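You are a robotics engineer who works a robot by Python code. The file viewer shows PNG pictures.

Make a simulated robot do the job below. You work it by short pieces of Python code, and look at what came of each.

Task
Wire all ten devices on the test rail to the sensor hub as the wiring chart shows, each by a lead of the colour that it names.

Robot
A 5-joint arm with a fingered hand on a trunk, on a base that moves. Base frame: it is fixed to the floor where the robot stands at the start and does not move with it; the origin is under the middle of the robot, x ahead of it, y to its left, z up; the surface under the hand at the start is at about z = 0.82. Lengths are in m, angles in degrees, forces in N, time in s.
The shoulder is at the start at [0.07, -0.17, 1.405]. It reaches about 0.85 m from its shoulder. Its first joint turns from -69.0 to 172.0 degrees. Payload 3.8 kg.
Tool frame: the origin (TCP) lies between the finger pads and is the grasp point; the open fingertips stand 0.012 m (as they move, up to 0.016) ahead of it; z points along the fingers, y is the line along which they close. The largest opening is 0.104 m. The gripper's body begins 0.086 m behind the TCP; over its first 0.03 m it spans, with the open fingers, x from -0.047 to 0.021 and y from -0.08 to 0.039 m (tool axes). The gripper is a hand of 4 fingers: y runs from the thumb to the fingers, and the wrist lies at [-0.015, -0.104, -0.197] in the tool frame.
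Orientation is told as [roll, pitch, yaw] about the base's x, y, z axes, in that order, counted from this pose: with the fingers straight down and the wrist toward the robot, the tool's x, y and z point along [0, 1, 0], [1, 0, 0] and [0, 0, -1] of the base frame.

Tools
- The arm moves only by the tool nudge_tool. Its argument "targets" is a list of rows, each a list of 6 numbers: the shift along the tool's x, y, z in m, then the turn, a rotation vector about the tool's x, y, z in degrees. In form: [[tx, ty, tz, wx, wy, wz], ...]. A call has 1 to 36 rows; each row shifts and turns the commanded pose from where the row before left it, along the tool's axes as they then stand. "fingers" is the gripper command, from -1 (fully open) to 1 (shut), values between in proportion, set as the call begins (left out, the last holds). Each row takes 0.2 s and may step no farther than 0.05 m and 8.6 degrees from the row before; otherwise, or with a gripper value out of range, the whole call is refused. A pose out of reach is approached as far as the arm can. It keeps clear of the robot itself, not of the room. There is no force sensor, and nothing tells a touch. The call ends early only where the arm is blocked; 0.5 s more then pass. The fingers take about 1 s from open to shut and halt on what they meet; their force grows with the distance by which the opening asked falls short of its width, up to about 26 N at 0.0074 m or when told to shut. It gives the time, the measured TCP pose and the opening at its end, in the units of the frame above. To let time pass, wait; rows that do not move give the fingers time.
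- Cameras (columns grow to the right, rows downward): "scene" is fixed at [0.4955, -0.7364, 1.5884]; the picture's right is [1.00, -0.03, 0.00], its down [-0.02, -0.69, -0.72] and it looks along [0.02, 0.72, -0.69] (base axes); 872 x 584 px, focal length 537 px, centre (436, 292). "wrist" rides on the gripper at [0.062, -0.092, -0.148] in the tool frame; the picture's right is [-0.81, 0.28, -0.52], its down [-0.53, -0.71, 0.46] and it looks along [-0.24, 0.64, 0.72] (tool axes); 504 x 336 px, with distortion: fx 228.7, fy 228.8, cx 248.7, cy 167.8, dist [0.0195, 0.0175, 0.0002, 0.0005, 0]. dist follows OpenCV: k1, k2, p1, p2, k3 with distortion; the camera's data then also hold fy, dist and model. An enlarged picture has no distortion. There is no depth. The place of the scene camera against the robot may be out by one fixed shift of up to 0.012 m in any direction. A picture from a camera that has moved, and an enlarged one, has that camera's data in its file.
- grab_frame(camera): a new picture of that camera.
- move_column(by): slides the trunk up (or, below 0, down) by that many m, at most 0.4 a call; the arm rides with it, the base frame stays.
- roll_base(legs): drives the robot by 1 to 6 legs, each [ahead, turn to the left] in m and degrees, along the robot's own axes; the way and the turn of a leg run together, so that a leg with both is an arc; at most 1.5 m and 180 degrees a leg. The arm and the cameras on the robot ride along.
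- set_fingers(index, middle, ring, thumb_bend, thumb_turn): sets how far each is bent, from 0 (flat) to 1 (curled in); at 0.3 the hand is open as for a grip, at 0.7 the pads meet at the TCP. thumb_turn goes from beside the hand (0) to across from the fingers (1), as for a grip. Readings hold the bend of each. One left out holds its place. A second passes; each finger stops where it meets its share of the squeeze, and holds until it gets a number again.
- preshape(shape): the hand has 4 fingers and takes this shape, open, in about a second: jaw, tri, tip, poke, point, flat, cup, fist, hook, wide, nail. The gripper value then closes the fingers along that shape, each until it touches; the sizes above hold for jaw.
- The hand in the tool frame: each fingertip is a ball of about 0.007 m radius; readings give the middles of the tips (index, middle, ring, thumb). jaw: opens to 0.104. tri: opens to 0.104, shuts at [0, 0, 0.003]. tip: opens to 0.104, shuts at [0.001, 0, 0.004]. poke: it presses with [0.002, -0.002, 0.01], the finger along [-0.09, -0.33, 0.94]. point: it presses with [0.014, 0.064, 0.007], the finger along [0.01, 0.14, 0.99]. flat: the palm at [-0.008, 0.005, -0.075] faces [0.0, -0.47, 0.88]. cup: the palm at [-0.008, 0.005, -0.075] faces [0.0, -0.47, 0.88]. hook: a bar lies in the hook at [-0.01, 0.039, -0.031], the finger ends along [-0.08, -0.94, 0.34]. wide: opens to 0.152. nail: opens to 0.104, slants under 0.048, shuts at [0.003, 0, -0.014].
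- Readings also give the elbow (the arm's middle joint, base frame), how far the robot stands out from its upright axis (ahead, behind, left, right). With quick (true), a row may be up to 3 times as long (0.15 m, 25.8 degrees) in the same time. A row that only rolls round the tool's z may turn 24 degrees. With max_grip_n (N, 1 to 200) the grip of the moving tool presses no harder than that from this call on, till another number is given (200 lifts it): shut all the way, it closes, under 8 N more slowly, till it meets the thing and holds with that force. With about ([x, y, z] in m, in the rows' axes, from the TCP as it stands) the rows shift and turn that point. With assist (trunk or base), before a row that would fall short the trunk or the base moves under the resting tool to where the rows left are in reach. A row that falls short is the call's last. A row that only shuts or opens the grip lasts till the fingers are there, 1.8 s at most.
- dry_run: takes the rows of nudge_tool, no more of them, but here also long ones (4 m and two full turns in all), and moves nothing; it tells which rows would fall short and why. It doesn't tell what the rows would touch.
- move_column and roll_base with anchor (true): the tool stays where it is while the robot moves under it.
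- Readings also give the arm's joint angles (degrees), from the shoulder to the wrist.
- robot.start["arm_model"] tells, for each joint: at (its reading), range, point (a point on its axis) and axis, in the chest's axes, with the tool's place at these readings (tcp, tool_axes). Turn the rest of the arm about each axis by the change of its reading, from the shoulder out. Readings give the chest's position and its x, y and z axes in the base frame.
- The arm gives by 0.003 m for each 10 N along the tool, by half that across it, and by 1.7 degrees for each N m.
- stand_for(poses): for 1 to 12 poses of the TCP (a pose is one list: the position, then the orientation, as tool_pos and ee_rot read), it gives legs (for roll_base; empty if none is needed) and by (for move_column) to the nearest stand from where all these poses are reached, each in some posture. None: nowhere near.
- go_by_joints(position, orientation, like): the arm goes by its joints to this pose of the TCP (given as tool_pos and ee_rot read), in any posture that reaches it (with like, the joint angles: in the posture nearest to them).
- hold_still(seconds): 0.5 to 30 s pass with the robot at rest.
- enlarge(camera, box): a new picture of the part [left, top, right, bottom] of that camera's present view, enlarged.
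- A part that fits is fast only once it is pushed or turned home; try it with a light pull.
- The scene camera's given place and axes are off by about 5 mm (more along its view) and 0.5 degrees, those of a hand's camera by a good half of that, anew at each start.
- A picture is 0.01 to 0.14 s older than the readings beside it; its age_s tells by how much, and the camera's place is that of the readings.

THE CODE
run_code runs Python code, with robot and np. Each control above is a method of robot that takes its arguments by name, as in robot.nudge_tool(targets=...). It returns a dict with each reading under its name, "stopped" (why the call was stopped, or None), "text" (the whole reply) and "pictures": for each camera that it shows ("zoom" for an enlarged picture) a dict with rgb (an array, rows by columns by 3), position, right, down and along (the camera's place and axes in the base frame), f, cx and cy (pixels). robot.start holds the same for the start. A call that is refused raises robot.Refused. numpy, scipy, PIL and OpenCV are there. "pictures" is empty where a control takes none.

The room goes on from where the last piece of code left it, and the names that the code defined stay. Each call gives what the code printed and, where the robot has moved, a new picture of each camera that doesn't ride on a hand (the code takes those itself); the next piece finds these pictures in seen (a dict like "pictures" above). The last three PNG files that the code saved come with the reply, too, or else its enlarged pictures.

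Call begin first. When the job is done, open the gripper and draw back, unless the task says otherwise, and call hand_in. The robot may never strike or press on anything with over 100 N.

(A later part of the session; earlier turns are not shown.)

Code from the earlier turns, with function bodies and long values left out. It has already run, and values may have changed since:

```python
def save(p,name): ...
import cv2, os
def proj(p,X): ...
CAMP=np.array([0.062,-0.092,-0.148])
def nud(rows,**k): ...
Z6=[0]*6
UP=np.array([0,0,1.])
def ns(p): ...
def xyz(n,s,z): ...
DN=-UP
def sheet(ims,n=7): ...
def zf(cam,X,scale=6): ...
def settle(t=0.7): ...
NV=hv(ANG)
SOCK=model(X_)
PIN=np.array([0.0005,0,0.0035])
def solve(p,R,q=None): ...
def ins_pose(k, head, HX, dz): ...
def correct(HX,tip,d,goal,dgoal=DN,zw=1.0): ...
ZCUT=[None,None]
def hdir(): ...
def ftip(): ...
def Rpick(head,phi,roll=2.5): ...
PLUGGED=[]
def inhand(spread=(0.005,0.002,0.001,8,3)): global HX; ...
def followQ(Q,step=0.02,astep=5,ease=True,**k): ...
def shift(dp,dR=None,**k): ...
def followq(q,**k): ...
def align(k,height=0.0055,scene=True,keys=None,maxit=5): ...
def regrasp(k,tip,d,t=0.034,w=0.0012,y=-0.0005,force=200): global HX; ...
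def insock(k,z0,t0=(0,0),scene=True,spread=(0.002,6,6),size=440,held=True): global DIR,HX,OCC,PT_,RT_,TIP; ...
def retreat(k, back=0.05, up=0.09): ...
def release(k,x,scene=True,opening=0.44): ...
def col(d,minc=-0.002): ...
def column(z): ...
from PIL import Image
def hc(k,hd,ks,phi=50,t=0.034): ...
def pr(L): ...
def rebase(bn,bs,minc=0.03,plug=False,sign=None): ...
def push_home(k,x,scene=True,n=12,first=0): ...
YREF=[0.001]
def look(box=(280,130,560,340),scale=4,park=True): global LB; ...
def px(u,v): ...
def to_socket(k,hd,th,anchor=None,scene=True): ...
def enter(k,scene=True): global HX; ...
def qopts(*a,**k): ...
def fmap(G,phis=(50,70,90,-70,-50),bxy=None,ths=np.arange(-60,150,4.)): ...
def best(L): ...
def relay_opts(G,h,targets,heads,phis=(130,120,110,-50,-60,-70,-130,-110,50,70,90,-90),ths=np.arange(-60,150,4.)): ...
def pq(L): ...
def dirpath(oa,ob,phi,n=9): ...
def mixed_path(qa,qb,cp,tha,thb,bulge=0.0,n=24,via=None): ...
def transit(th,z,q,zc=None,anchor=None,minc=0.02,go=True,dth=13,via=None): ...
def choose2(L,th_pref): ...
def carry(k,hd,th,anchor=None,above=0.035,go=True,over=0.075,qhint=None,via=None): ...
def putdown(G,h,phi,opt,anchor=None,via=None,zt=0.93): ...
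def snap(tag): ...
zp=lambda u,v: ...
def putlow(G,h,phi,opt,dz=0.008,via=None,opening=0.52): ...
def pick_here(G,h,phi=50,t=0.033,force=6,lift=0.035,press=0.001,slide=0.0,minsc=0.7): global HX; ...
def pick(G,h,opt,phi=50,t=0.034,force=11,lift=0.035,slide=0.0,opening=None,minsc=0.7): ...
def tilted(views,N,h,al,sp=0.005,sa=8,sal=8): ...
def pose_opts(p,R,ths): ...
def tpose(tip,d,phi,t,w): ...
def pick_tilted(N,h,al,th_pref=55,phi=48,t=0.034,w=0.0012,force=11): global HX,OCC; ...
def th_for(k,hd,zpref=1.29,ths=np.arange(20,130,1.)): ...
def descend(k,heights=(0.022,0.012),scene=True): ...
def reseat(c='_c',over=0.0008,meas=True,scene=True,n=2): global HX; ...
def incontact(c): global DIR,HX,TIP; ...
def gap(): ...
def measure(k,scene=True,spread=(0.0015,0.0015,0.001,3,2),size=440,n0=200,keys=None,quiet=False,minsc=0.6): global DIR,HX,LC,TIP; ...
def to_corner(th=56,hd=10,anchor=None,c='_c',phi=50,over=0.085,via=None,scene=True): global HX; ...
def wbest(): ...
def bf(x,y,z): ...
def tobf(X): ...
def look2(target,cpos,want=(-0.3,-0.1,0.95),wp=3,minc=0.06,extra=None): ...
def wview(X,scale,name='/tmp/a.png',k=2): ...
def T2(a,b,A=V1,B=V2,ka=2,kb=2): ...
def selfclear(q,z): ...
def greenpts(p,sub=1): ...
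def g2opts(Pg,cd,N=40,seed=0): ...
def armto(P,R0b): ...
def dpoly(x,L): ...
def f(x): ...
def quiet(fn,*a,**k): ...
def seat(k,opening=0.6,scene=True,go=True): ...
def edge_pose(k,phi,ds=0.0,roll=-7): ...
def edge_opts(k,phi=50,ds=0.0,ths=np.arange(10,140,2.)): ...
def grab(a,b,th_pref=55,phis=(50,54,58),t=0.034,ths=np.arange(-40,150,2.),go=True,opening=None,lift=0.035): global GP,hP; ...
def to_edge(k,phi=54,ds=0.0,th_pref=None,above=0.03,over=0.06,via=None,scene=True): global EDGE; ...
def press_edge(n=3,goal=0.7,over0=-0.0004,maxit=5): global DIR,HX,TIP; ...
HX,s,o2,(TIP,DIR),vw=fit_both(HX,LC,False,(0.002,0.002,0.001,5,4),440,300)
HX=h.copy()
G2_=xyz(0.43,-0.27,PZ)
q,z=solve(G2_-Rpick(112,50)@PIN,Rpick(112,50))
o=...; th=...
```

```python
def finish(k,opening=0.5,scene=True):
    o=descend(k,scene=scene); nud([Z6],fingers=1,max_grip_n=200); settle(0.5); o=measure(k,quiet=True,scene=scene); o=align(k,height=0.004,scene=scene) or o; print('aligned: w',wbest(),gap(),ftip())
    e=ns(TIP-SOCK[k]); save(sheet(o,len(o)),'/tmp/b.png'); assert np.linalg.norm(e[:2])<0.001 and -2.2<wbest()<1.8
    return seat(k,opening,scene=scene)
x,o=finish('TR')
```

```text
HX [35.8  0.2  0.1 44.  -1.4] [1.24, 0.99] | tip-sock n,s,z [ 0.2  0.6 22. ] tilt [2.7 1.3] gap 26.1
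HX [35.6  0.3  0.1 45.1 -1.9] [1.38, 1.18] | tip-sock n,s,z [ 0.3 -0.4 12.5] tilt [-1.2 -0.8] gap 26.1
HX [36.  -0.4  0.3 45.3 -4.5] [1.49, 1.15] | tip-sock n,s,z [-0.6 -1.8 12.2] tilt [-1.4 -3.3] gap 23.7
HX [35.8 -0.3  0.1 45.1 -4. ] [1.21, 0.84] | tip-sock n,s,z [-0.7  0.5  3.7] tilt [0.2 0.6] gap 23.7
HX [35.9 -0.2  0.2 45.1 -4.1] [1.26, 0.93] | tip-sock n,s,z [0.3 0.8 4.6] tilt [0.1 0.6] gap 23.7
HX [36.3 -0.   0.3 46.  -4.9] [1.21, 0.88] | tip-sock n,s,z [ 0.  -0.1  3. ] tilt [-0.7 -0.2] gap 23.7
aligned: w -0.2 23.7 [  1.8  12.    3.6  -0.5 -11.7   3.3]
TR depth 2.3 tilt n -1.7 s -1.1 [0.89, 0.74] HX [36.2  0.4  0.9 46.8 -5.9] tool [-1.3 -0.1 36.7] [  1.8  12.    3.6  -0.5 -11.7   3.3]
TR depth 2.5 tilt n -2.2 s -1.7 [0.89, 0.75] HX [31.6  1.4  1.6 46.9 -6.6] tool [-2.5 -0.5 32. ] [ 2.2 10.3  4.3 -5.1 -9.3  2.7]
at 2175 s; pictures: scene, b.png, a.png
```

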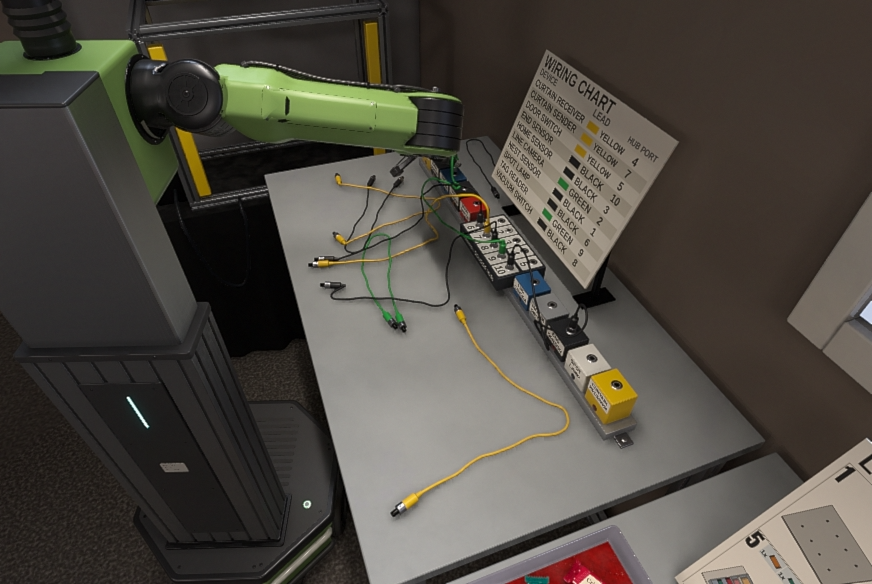

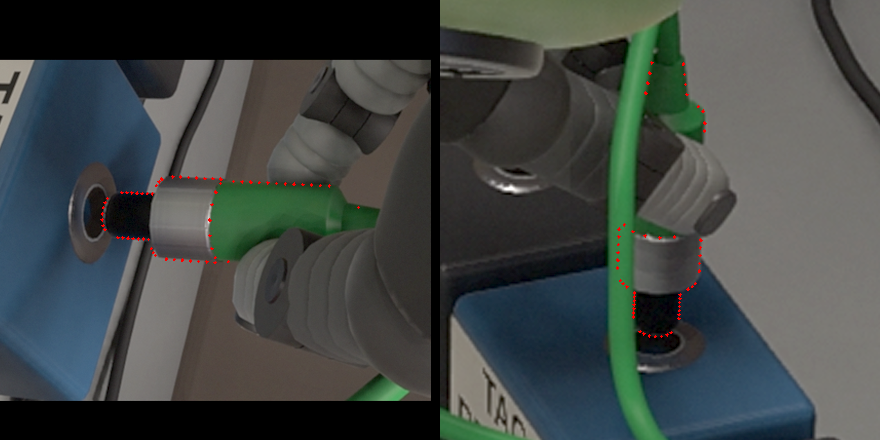

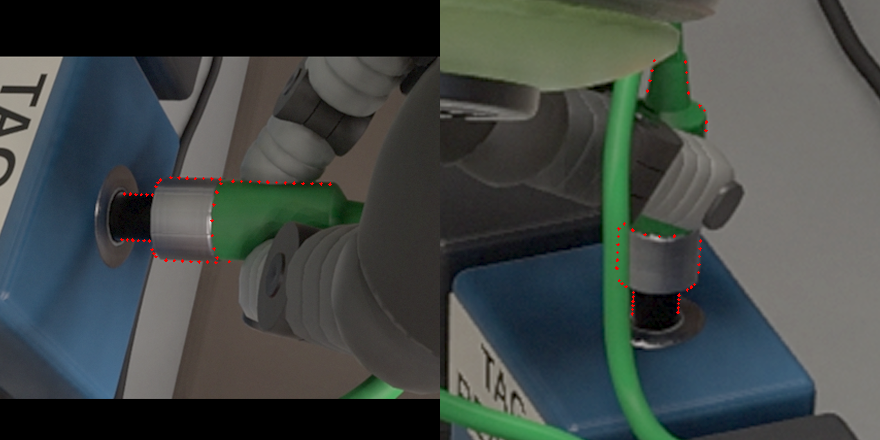

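```python
X=SOCK['TR']; pz=zf('wrist',X,6); ps=zf('scene',X,6)
def crop(p,X,half=0.016,size=440):
    u,v=proj(p,X); r=half*p['f']/((X-p['position'])@p['along']); M=np.array([[2*r/size,0,u-r],[0,2*r/size,v-r]])
    return cv2.warpAffine(np.clip(255*(p['rgb']/255.)**0.55,0,255).astype(np.uint8),M,(size,size),flags=cv2.INTER_CUBIC|cv2.WARP_INVERSE_MAP)
a=[crop(pz,X),crop(ps,X)]
col(0.010); settle(0.5); ZCUT[1]=X[2]+0.001; HX[0]=0.034; o=measure('TR',spread=(0.003,0.002,0.0015,5,4),n0=400); print(wbest(),gap(),ftip())
save(np.vstack([np.hstack(a),np.hstack([crop(zf('wrist',X,6),X),crop(zf('scene',X,6),X)]),sheet(o,2)]),'/tmp/a.png')
```

```text
loc [-0.5  0.6 -0. ] ['NS', 'HS', 'CS'] of 3
HX [31.3  3.5 -0.2 35.2 -9. ] [1.26, 1.28] | tip-sock n,s,z [ 8.8 -4.5  9.1] tilt [ 9.2 -5.6] gap 20.8
2.5 20.8 [  1.7   9.4   5.   -7.2 -11.4   3.4]
at 2177 s; pictures: scene, a.png
```

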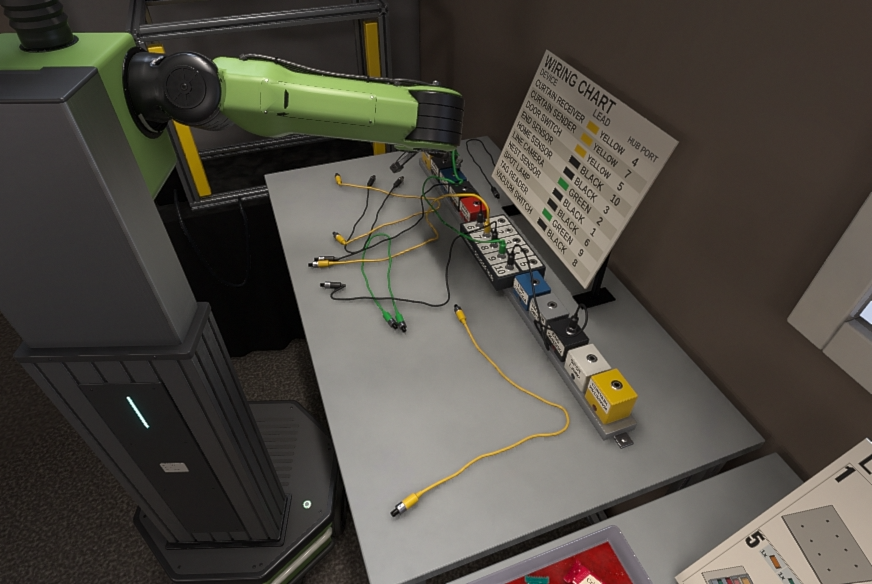

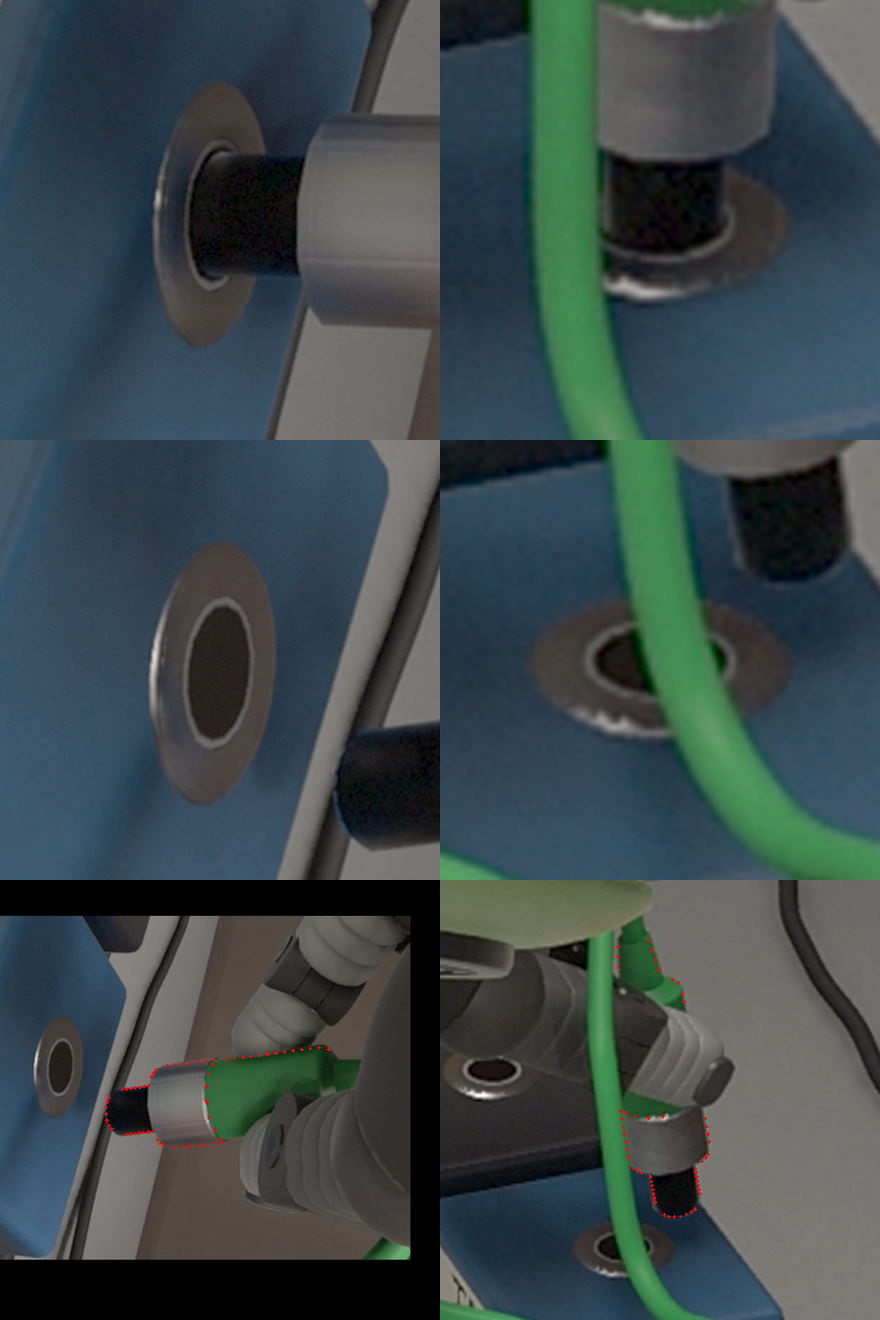

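```python
nud([Z6],fingers=1,max_grip_n=7); settle(0.5); o=measure('TR',spread=(0.002,0.002,0.0015,5,4),n0=300,quiet=True); print(wbest(),ftip())
o=align('TR',height=0.004) or o; print(wbest(),gap(),ftip())
```

```text
HX [33.   2.2  1.1 42.9 -4.1] [0.24, 0.81] | tip-sock n,s,z [4.  0.  6.4] tilt [2.3 0.3] gap 24.2
Traceback (most recent call last):
  File "code259", line 1, in <module>
    nud([Z6],fingers=1,max_grip_n=7); settle(0.5); o=measure('TR',spread=(0.002,0.002,0.0015,5,4),n0=300,quiet=True); print(wbest(),ftip())
                                                     ~~~~~~~^^^^^^^^^^^^^^^^^^^^^^^^^^^^^^^^^^^^^^^^^^^^^^^^^^^^^^^^
  File "code183", line 10, in measure
    if s[0]<minsc: raise RuntimeError('poor fit')
                   ^^^^^^^^^^^^^^^^^^^^^^^^^^^^^^
RuntimeError: poor fit
at 2178 s; pictures: scene, a.png
```

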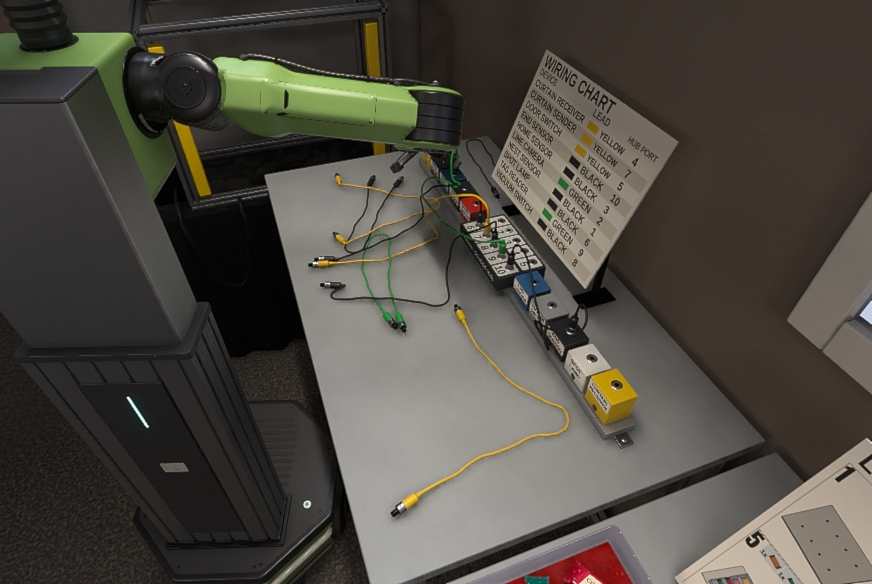

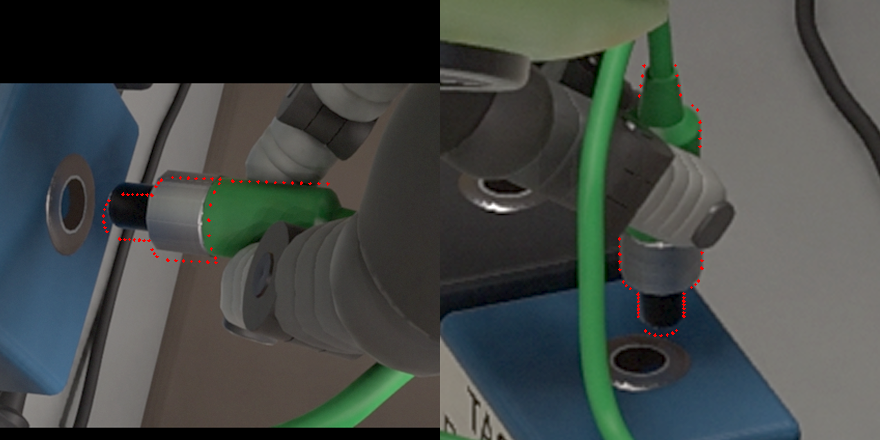

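```python
HX=np.array([0.032,0.0015,0.001,44,0.]); o=measure('TR',spread=(0.002,0.002,0.0015,5,4),n0=500,quiet=True); print(wbest(),ftip())
o=align('TR',height=0.004) or o; print(wbest(),gap(),ftip())
```

```text
HX [33.8  2.2  0.8 40.8  2.8] [1.25, 0.87] | tip-sock n,s,z [5.8 3.6 5.9] tilt [5.2 6.8] gap 24.2
1.3 [  1.4  12.2   5.   -3.2 -12.    4.1]
HX [33.9  2.4  0.5 41.   3.6] [1.43, 0.83] | tip-sock n,s,z [-0.3 -0.5 12.5] tilt [-0.3  0.7] gap 24.2
HX [34.2  2.8  0.8 42.1  2.6] [1.2, 0.62] | tip-sock n,s,z [-0.1 -0.2  3.2] tilt [-1.4 -0.4] gap 24.2
1.9 24.2 [  1.4  12.2   5.   -3.2 -12.    4.1]
at 2183 s; pictures: scene, a.png
```

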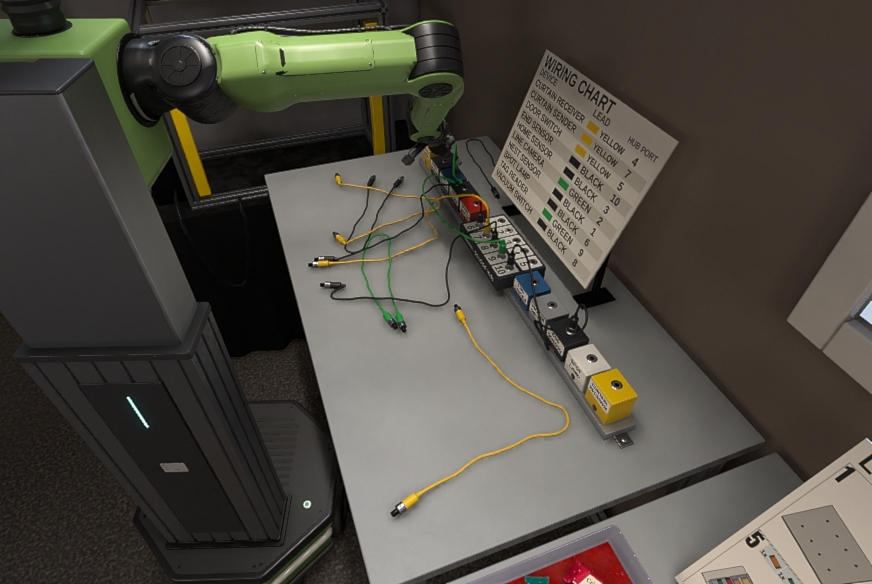

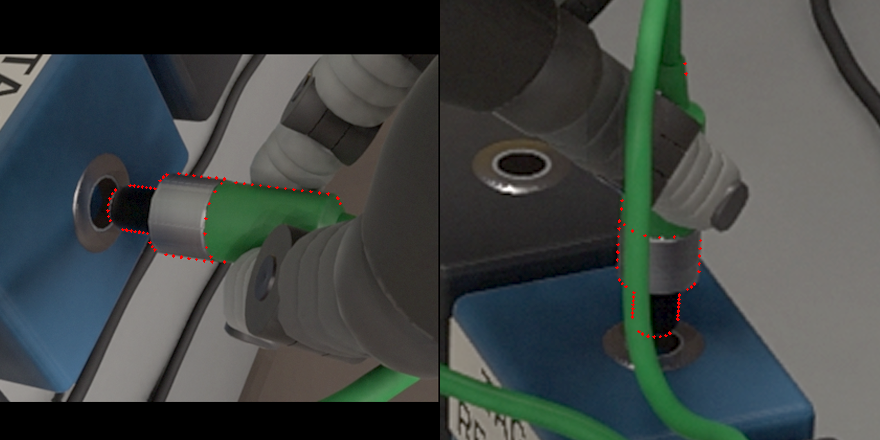

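```python
col(-0.0052); settle(0.5); x,o=insock('TR',0.002,(0,0),spread=(0.002,5,5))
for i in range(3):
    col(-0.0015); settle(0.5); d0=x[0]; x,o=insock('TR',x[0]+0.001,x[1:3],spread=(0.002,4,4))
    if x[0]>0.0052 or x[0]<d0+0.0003: break
save(sheet(o,2),'/tmp/a.png')
```

```text
TR depth 2.2 tilt n -2.3 s -0.5 [0.95, 0.65] HX [34.3  3.3  1.2 43.2  2.5] tool [-3.7 -0.9 35.1] [  1.4  12.2   5.   -2.1 -12.    3.6]
TR depth 2.7 tilt n -2.1 s -0.2 [0.94, 0.57] HX [34.   3.1  1.  42.9  2.7] tool [-3.7 -0.9 34.4] [  1.4  12.2   5.   -3.3 -12.1   3.9]
TR depth 3.7 tilt n -1.4 s -0.5 [0.91, 0.47] HX [33.3  2.4  0.8 42.2  2.3] tool [-3.4 -0.5 32.6] [  1.4  12.2   5.   -3.3 -12.1   3.9]
TR depth 4.8 tilt n -1.0 s -1.2 [0.81, 0.43] HX [33.1  2.5  0.8 41.8  1.7] tool [-3.9 -0.2 31.3] [  1.4  12.2   5.   -3.3 -12.1   3.9]
at 2188 s; pictures: scene, a.png
```

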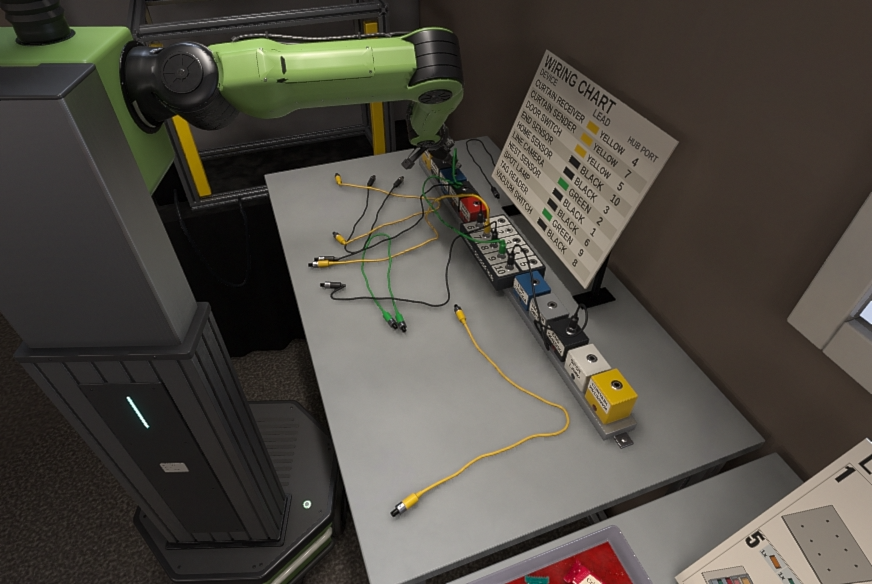

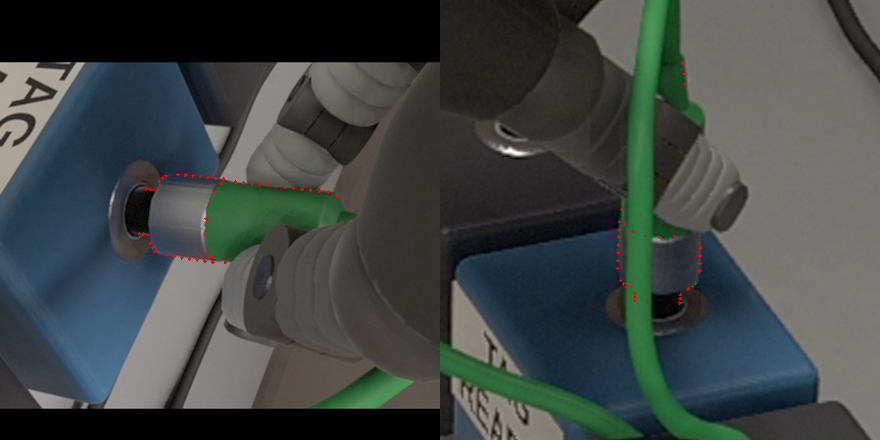

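```python
for i in range(2):
    shift(-UP*0.0013+hdir()*0.0004); settle(0.5); d0=x[0]; x,o=insock('TR',x[0]+0.0007,x[1:3],spread=(0.002,4,4))
    if x[0]>0.0058: break
nud([Z6]*3,fingers=0.64); settle(0.5); x,o=insock('TR',x[0],x[1:3],spread=(0.002,6,6)); print(gap()); save(sheet(o,2),'/tmp/a.png')
```

```text
TR depth 5.0 tilt n -0.0 s -2.4 [0.74, 0.48] HX [33.5  2.3  1.1 40.9  0.5] tool [-4.3  0.2 31.5] [  1.8  11.5   4.4  -2.9 -10.7   3.9]
TR depth 5.8 tilt n -0.5 s -3.0 [0.77, 0.44] HX [33.3  2.4  1.1 41.5 -0.2] tool [-4.   0.5 30.5] [  1.8  11.5   4.4  -2.9 -10.7   3.9]
TR depth 5.8 tilt n -0.2 s 3.1 [0.75, 0.41] HX [31.4  1.  -1.1 40.7  6. ] tool [-2.8 -0.5 28.6] [ -0.2  16.    4.2   0.  -16.5   2.8]
32.5
at 2193 s; pictures: scene, a.png
```

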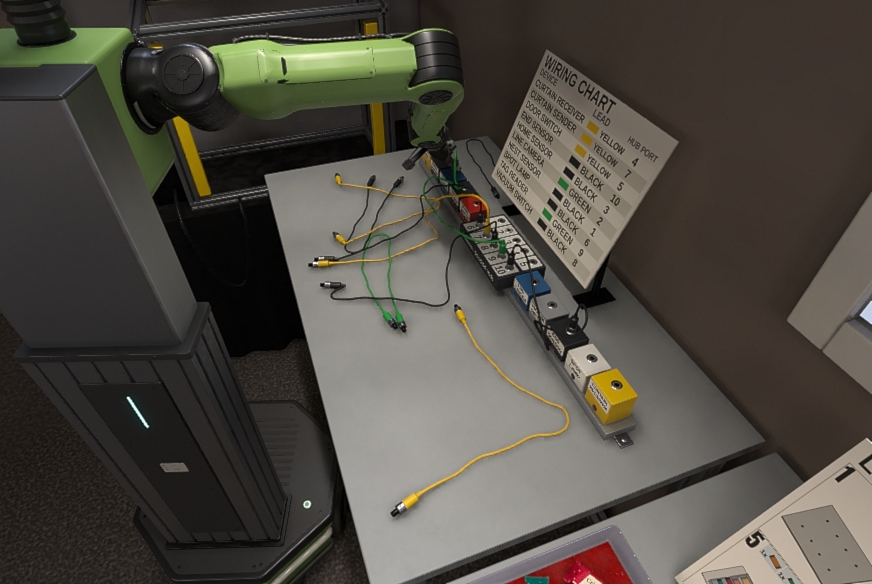

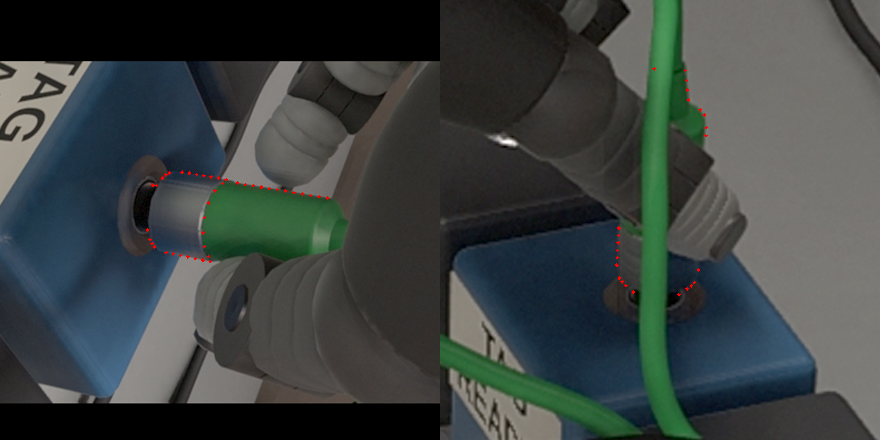

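```python
def upright(k,x): return SOCK[k]-UP*x[0]
regrasp('TR',upright('TR',x),DN,t=0.034,w=0.0002,y=0.0,force=200); x,o=insock('TR',x[0],(0,0),spread=(0.002,5,5)); print(gap())
YREF[0]=0.0003
if abs(HX[1])<0.0018: x,o=push_home('TR',x)
save(sheet(o,2),'/tmp/a.png')
```

```text
regrasp shift [0.7 0.5 2.5]
 regrasp shift [0.2 0.4 1.1]
TR depth 5.4 tilt n -0.0 s 0.8 [0.69, 0.5] HX [32.5  0.4 -0.3 40.7  3.5] tool [-2.4 -0.1 30.1] [  1.3  11.2   3.9  -0.4 -12.5   3.1]
23.7
TR depth 5.7 tilt n 1.5 s 0.1 [0.69, 0.43] HX [32.3  1.   0.1 39.4  2.8] tool [-3.7 -0.2 29.5] [  1.3  11.2   3.9  -0.4 -12.5   3.1]
TR depth 6.5 tilt n 1.9 s -0.8 [0.64, 0.41] HX [31.8  1.3  0.4 39.1  1.7] tool [-4.2 -0.  28.2] [  1.3  11.2   3.9  -1.7 -11.9   2.5]
TR depth 6.7 tilt n 2.2 s 0.5 [0.63, 0.4] HX [31.7  1.   0.4 38.7  2.8] tool [-4.  -0.6 27.9] [  1.3  11.2   3.9  -1.  -12.    2.5]
TR depth 7.2 tilt n 1.1 s -0.1 [0.61, 0.46] HX [31.5  1.4  0.6 39.9  2.3] tool [-3.8 -0.5 27.2] [  1.3  11.2   3.9  -0.7 -11.4   2.3]
TR depth 7.4 tilt n -0.0 s 0.2 [0.65, 0.42] HX [31.5  1.2  0.5 41.   2.7] tool [-3.  -0.6 27. ] [  1.3  11.2   3.9  -0.7 -11.4   2.3]
TR depth 9.6 tilt n 0.0 s 0.6 [0.59, 0.41] HX [31.6  1.1  0.5 41.5  3.1] tool [-2.9 -0.9 25. ] [  1.3  11.2   3.9  -0.7 -11.4   2.3]
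TR depth 10.2 tilt n 0.7 s 1.1 [0.57, 0.39] HX [31.6  1.3  0.7 40.7  3.7] tool [-3.4 -1.2 24.3] [  1.1  12.8   4.   -0.7 -11.4   2.3]
TR depth 11.5 tilt n 0.2 s 0.5 [0.49, 0.35] HX [31.3  0.8  0.4 41.3  3. ] tool [-2.7 -0.7 22.8] [  1.1  12.8   4.   -0.7 -11.4   2.3]
TR depth 11.4 tilt n 0.4 s 0.9 [0.5, 0.36] HX [31.2  0.8  0.4 41.   3.4] tool [-2.8 -0.8 22.7] [  1.1  12.8   4.   -0.7 -11.4   2.3]
at 2210 s; pictures: scene, a.png
```

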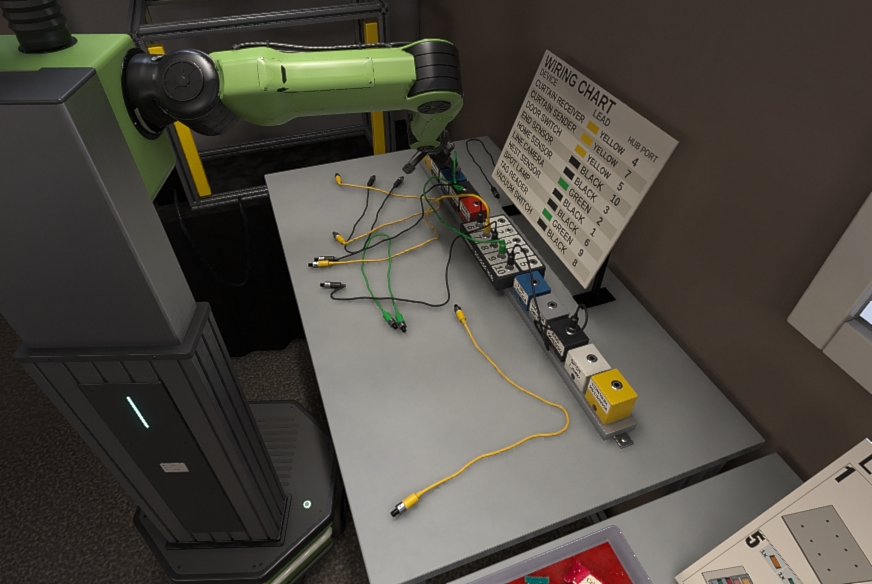

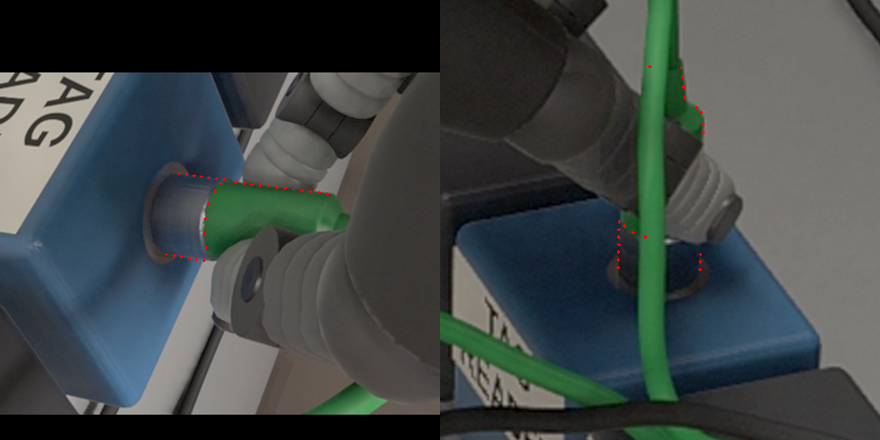

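```python
x,o=release('TR',x,opening=0.58); retreat('TR'); look((290,130,650,540),3); print(PLUGGED)
```

```text
TR depth 12.2 tilt n -2.7 s -0.7 [0.84, 0.11] HX [31.3 -1.4  2.7 44.1  2.3] tool [ 0.7 -2.4 22. ] [  0.1  17.3   3.6   0.2 -18.6   3.8]
['10', 'ES', '6', '7', '8', '9', 'TR']
at 2226 s; pictures: scene, a.png
```

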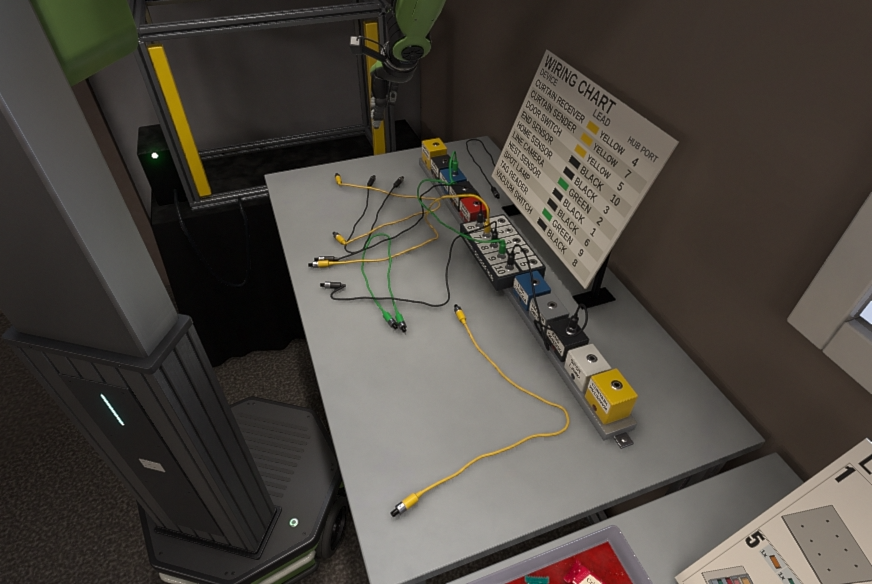

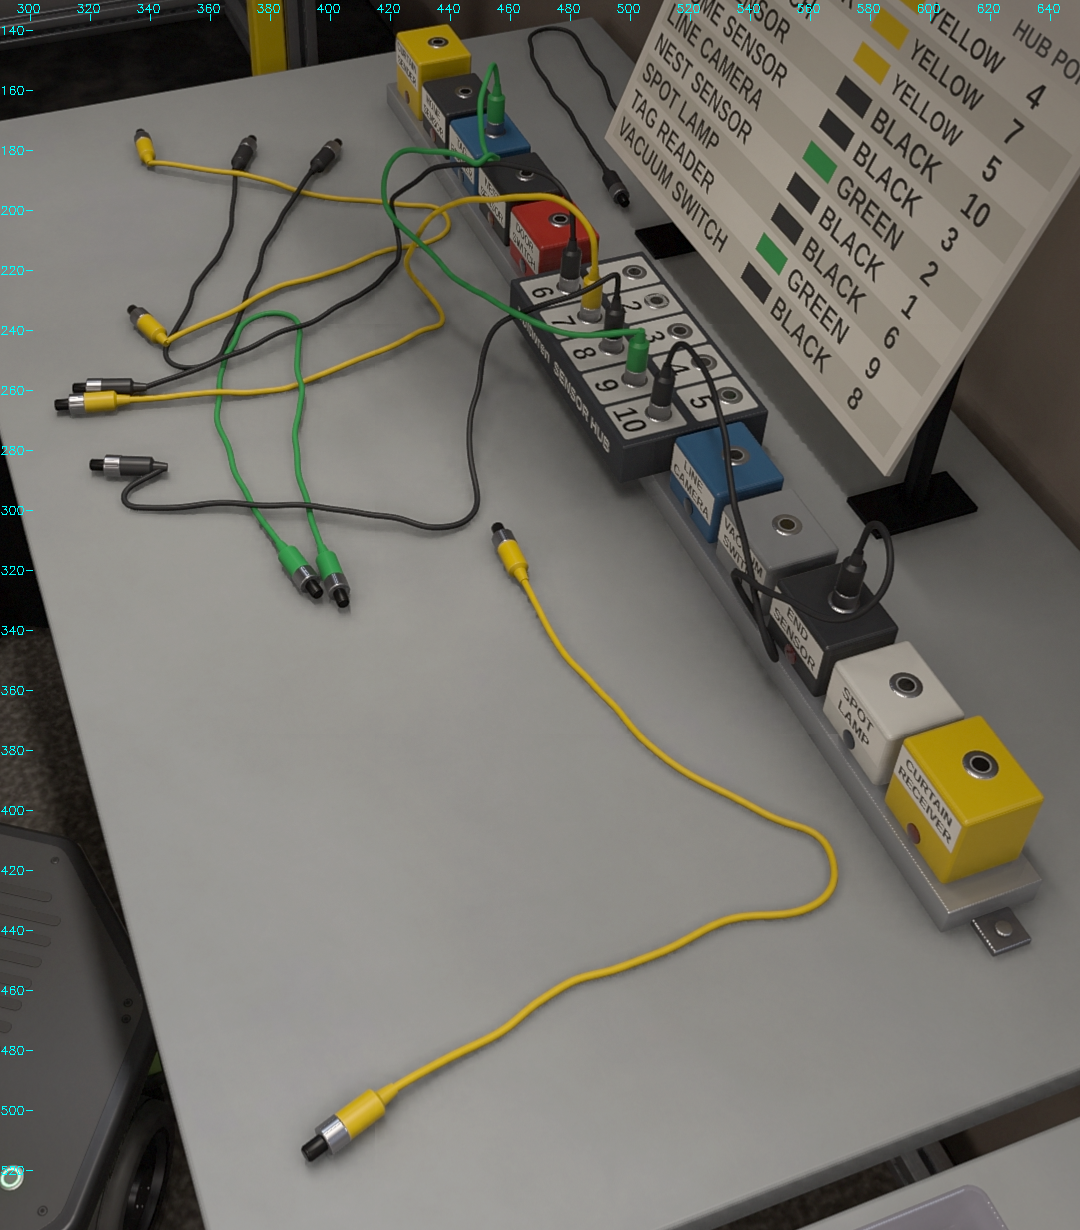

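```python
def over(n,s,z=1.22,back=0.10,name='/tmp/a.png',scale=1.6,k=2):
    T=xyz(n,s,0.86); q=look2(T,xyz(n-back,s,z),want=(-0.42,-0.12,0.9),wp=6); followq(q); settle(0.5)
    p=zf('wrist',T,scale); save(cv2.resize(np.clip(255*(p['rgb']/255.)**0.7,0,255).astype(np.uint8),None,fx=k,fy=k,interpolation=cv2.INTER_CUBIC),name); return p
pT=over(0.58,0.08,1.27,0.06)
```

```text
look (np.float64(0.08505463554840276), array([-62.    , 140.0765, 106.4092,  -2.2456,  17.8681]), np.float64(0.1917869326392742)) tool [ 0.482 -0.356  1.089] cam [ 0.375 -0.404  1.232]
at 2231 s; pictures: scene, a.png
```

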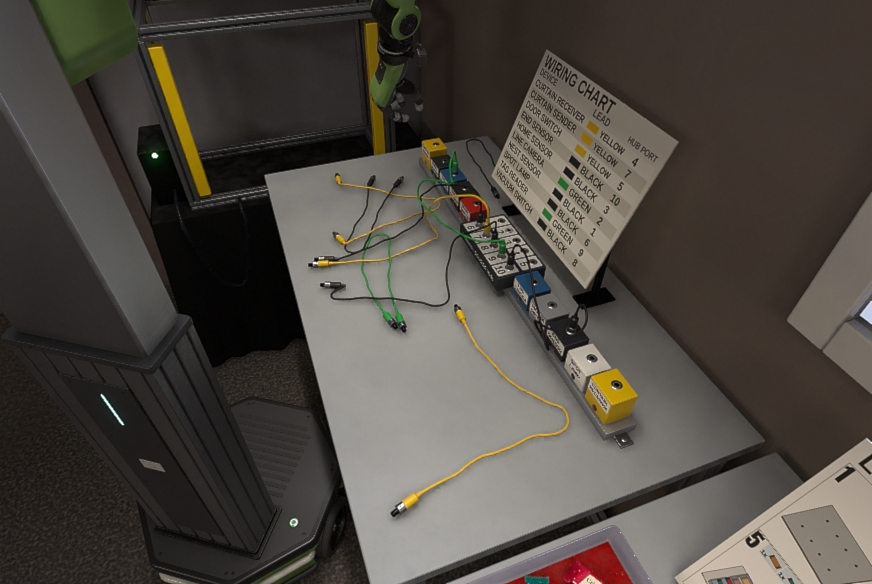

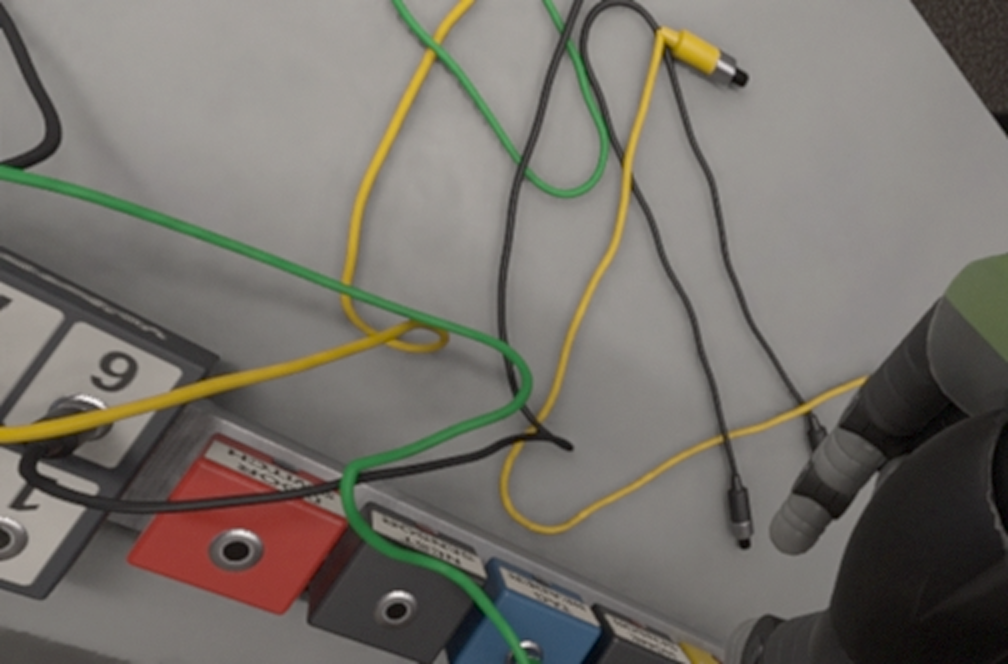

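```python
def los(k,hd,phi,ks,dz=-0.003):
    p,R=ins_pose(k,hd,np.array([0.034,0.001,0,phi,0]),dz); c=p+R@CAMP; X=SOCK[k]+UP*0.003; m=1
    for j in ks:
        t=np.linspace(0,1,200)[:,None]; P=X+(c-X)*t; d=np.linalg.norm(P[:,:2]-SOCK[j][:2],axis=1); hgt=P[:,2]-SOCK[j][2]
        r=np.where(hgt<0.034,0.00715,np.where(hgt<0.047,0.0035,-1)); m=min(m,(d-r).min())
    return m*1000
for k,ks in (('4',['6','7','8','9','10']),('3',['6','7','8','9','10','4','2']),('5',['8','9','10','4']),('1',['6','7','8']),('2',['6','7','8','9','1'])):
    for phi in (40,45,50):
        print(k,phi,' '.join('%d:%.0f/%.0f'%(hd,hc(k,hd,ks,phi),los(k,hd,phi,ks)) for hd in range(-30,41,5)))
```

```text
4 40 -30:7/-4 -25:5/0 -20:4/4 -15:4/9 -10:4/11 -5:6/6 0:8/-0 5:11/-1 10:11/5 15:11/10 20:11/16 25:8/20 30:6/24 35:4/28 40:2/33
4 45 -30:5/-6 -25:3/-1 -20:1/3 -15:0/8 -10:1/9 -5:2/4 0:4/0 5:6/-2 10:8/2 15:9/7 20:7/12 25:4/17 30:2/22 35:0/27 40:-2/32
4 50 -30:2/-7 -25:2/-2 -20:-1/3 -15:-3/7 -10:-3/10 -5:-2/4 0:-1/-2 5:1/-7 10:3/-1 15:6/5 20:3/10 25:0/16 30:-2/21 35:-4/26 40:-5/31
3 40 -30:-9/-4 -25:-6/0 -20:-4/4 -15:-3/9 -10:-2/11 -5:-0/6 0:-3/-0 5:-5/-1 10:-7/5 15:-8/10 20:-10/16 25:-11/13 30:-11/11 35:-11/8 40:-7/4
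3 45 -30:-8/-6 -25:-6/-1 -20:-5/3 -15:-3/8 -10:-2/9 -5:0/4 0:-2/0 5:-4/-2 10:-6/2 15:-8/7 20:-9/7 25:-11/5 30:-11/10 35:-11/8 40:-8/5
3 50 -30:-8/-7 -25:-7/-2 -20:-5/3 -15:-3/7 -10:-3/10 -5:-2/4 0:-1/-2 5:-4/-7 10:-6/-1 15:-9/5 20:-9/3 25:-11/-2 30:-11/6 35:-11/9 40:-9/6
5 40 -30:-9/-4 -25:-6/0 -20:-4/4 -15:-3/9 -10:-2/13 -5:-0/18 0:2/22 5:4/26 10:5/29 15:7/31 20:8/31 25:8/31 30:6/31 35:4/31 40:2/31
5 45 -30:-8/-6 -25:-6/-1 -20:-5/3 -15:-3/8 -10:-2/12 -5:0/17 0:2/21 5:4/25 10:5/28 15:7/31 20:7/31 25:4/31 30:2/31 35:0/31 40:-2/31
5 50 -30:-8/-7 -25:-7/-2 -20:-5/3 -15:-3/7 -10:-1/12 -5:1/16 0:3/20 5:4/24 10:5/28 15:6/31 20:3/31 25:0/31 30:-2/31 35:-4/31 40:-5/31
1 40 -30:7/-4 -25:5/0 -20:4/4 -15:4/9 -10:4/11 -5:6/6 0:8/-0 5:11/-1 10:13/5 15:14/10 20:11/16 25:8/18 30:6/21 35:4/25 40:2/30
1 45 -30:5/-6 -25:3/-1 -20:1/3 -15:0/8 -10:1/9 -5:2/4 0:4/0 5:6/-2 10:8/2 15:10/7 20:7/7 25:4/5 30:2/10 35:0/16 40:-2/24
1 50 -30:2/-7 -25:2/-2 -20:-1/3 -15:-3/7 -10:-3/10 -5:-2/4 0:-1/-2 5:1/-7 10:3/-1 15:6/5 20:3/3 25:0/-2 30:-2/6 35:-4/14 40:-5/22
2 40 -30:-9/-4 -25:-6/0 -20:-4/4 -15:-3/9 -10:-2/11 -5:-0/6 0:2/-0 5:4/-1 10:5/5 15:7/10 20:8/16 25:8/18 30:6/21 35:4/25 40:2/30
2 45 -30:-8/-6 -25:-6/-1 -20:-5/3 -15:-3/8 -10:-2/9 -5:0/4 0:2/0 5:4/-2 10:5/2 15:7/7 20:7/7 25:4/5 30:2/10 35:0/16 40:-2/24
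2 50 -30:-8/-7 -25:-7/-2 -20:-5/3 -15:-3/7 -10:-3/10 -5:-2/4 0:-1/-2 5:1/-7 10:3/-1 15:6/5 20:3/3 25:0/-2 30:-2/6 35:-4/14 40:-5/22
at 2231 s; pictures: none, as the robot has not moved
```

```python
HX=np.array([0.034,0.002,0,46,0.])
def tryth(k,hds,ths=np.arange(-10,130,1.)):
    for hd in hds:
        try: th_for(k,hd,ths=ths)
        except AssertionError: print(' none',k,hd)
tryth('CR',(-30,-20,-10,0,10)); tryth('VS',(-20,-10,0,10,20))
print('VS clearance',[(hd,round(hc('VS',hd,['ES','10'],46))) for hd in (-20,-10,0,10,20)])
```

```text
posture CR -30 th 44.0 z 1.285 g 1.8 [-33.  83.  67.  15.  28.]
 posture CR -20 th 47.0 z 1.292 g 2.1 [-33.  80.  56.  32.  22.]
 posture CR -10 th 52.0 z 1.288 g 2.7 [-34.  78.  41.  52.  17.]
 posture CR 0 th 57.0 z 1.238 g 4.3 [-35.  79.  23.  74.  15.]
 none CR 10
 posture VS -20 th 50.0 z 1.293 g 1.6 [-33.  80.  93.  -7.  23.]
 posture VS -10 th 50.0 z 1.292 g 1.7 [-34.  82.  87.   7.  19.]
 posture VS 0 th 51.0 z 1.290 g 1.9 [-36.  83.  80.  22.  15.]
 posture VS 10 th 54.0 z 1.294 g 2.1 [-38.  82.  70.  37.  10.]
 posture VS 20 th 58.0 z 1.292 g 2.3 [-40.  82.  59.  53.   6.]
VS clearance [(-20, 33), (-10, 27), (0, 22), (10, 17), (20, 11)]
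at 2231 s; pictures: none, as the robot has not moved
```

```python
def descend(k,heights=(0.022,0.012),scene=True):
    ZCUT[1]=SOCK[k][2]+0.001; o=[]
    for hh in heights:
        if (TIP-SOCK[k])[2]<hh+0.002: continue
        if np.degrees(np.linalg.norm(DIR[:2]))>2.5: correct(HX,TIP,DIR,SOCK[k]+UP*hh)
        else: shift(SOCK[k]+UP*hh-TIP); settle(0.5)
        o=measure(k,scene=scene,quiet=True,spread=(0.002,0.0015,0.0015,5,4),n0=300)
        assert -3.5<wbest()<4.2,'grip'
    return o
def goover(k,hd,via=None,over=0.085,scene=True,th=None,box=None,above=0.035):
    th=th_for(k,hd,ths=np.arange(10,135,1.)) if th is None else th; carry(k,hd,th,over=over,via=via,above=above); ZCUT[1]=None
    u,v=proj(seen['scene'],SOCK[k]); look(box or (int(u)-110,int(v)-80,int(u)+70,int(v)+90),4,park=False); im=Image.open('/tmp/a.png'); im.save('/tmp/b.png')
    o=measure(k,scene=scene,spread=(0.002,0.002,0.0015,12,6),n0=600); print('w',wbest(),'gap',gap(),ftip()); return o
def gentle(k,scene=True,n=8,goal=0.0056):
    global HX
    o=descend(k,scene=scene); nud([Z6],fingers=1,max_grip_n=n); settle(0.5); o=measure(k,quiet=True,scene=scene); o=align(k,height=0.004,scene=scene) or o
    for tr_ in range(3):
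        e=ns(TIP-SOCK[k]); print('aligned',np.round(e*1000,1),'w',wbest(),gap()); assert np.linalg.norm(e[:2])<0.001; keep=HX.copy()
        col(-e[2]-0.0022); settle(0.5); x,o=insock(k,0.002,(0,0),scene=scene,spread=(0.002,5,5)); slow=0
        for i in range(7):
            if x[0]>goal or slow>=2 or HX[0]<keep[0]-0.004: break
            shift(-UP*0.0014+(hdir()*0.0003 if x[0]>0.003 else 0)+np.clip(np.r_[DIR[:2],0]*0.015,-0.0008,0.0008)); settle(0.5); d0=x[0]; x,o=insock(k,x[0]+0.0009,x[1:3],scene=scene,spread=(0.002,4,4)); slow=slow+1 if x[0]<d0+0.0003 else 0
        save(sheet(o,len(o)),'/tmp/a.png')
        if x[0]>0.0045: return x
        print('  not in; again'); col(0.005+x[0]+keep[0]-HX[0]); settle(0.5); HX[0]=(HX[0]+keep[0])/2; o=measure(k,scene=scene,quiet=True,spread=(0.002,0.002,0.0015,6,5),n0=400); o=align(k,height=0.004,scene=scene) or o
    raise RuntimeError('no entry')
def drive(k,x,scene=True,opening=0.58,reopen=0.64):
    for rep in range(2):
        nud([Z6]*3,fingers=reopen); settle(0.5); x,o=insock(k,x[0],x[1:3],scene=scene,spread=(0.002,6,6)); save(sheet(o,len(o)),'/tmp/a.png'); assert x[0]>0.004 and np.abs(x[1:3]).max()<8
        d=DN+np.radians(x[1]*0.5)*NV; regrasp(k,SOCK[k]-UP*0.003+d*(x[0]-0.003),d/np.linalg.norm(d),t=0.034,w=0.0001,y=0.0,force=200); x,o=insock(k,x[0],(0,0),scene=scene,spread=(0.002,5,5))
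        ft=ftip(); YREF[0]=np.clip((HX[2]+(ft[1]+ft[4])/2000)/2,-0.0005,0.002)
        if abs(HX[1])<0.002: x,o=push_home(k,x,scene=scene)
        if x[0]>0.011: break
    save(sheet(o,len(o)),'/tmp/a.png'); assert x[0]>0.011,'not home'
    x,o2=release(k,x,scene=scene,opening=opening); save(sheet(o+o2,len(o+o2)),'/tmp/a.png'); return x
from PIL import Image
LB=((290,130,650,540),3)
SKIP=[]; o=grab(px(497,523),px(518,568),th_pref=50); o=goover('CR',-20,via=xyz(0.56,-0.33,1))
```

```text
plug [ 0.5344 -0.1839  0.8271] head 106.6 [2.26]
phi 50
  th 50 z 1.276 [-42.  69.  98.  -1. 120.] m 23 g 1.9
 pick offset [  0.4  -0.6 -16.2] head 105.4 [1.41]
 pick offset [ 0.7 -0.3 -5.5] head 106.0 [1.72]
HX [33.9  3.6  1.6 49.  -1.6] [1.77] open 0.0137 [  1.   13.2   4.3   0.1 -12.    2.7]
w 2.3 gap 25.2
 posture CR -20 th 45.0 z 1.285 g 2.0 [-30.  79.  59.  30.  18.]
 transit: zc 1.370 turns 1 clear 0.070 far 0.00 n 0.53..0.68 s -0.47..-0.19 z 0.92..1.02
Traceback (most recent call last):
  File "code268", line 38, in <module>
    SKIP=[]; o=grab(px(497,523),px(518,568),th_pref=50); o=goover('CR',-20,via=xyz(0.56,-0.33,1))
                                                           ~~~~~~^^^^^^^^^^^^^^^^^^^^^^^^^^^^^^^^
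  File "code268", line 13, in goover
    o=measure(k,scene=scene,spread=(0.002,0.002,0.0015,12,6),n0=600); print('w',wbest(),'gap',gap(),ftip()); return o
  File "code183", line 6, in measure
    assert gap()>19,'plug lost'
           ^^^^^^^^
AssertionError: plug lost
at 2259 s; pictures: scene, a.png, b.png
```

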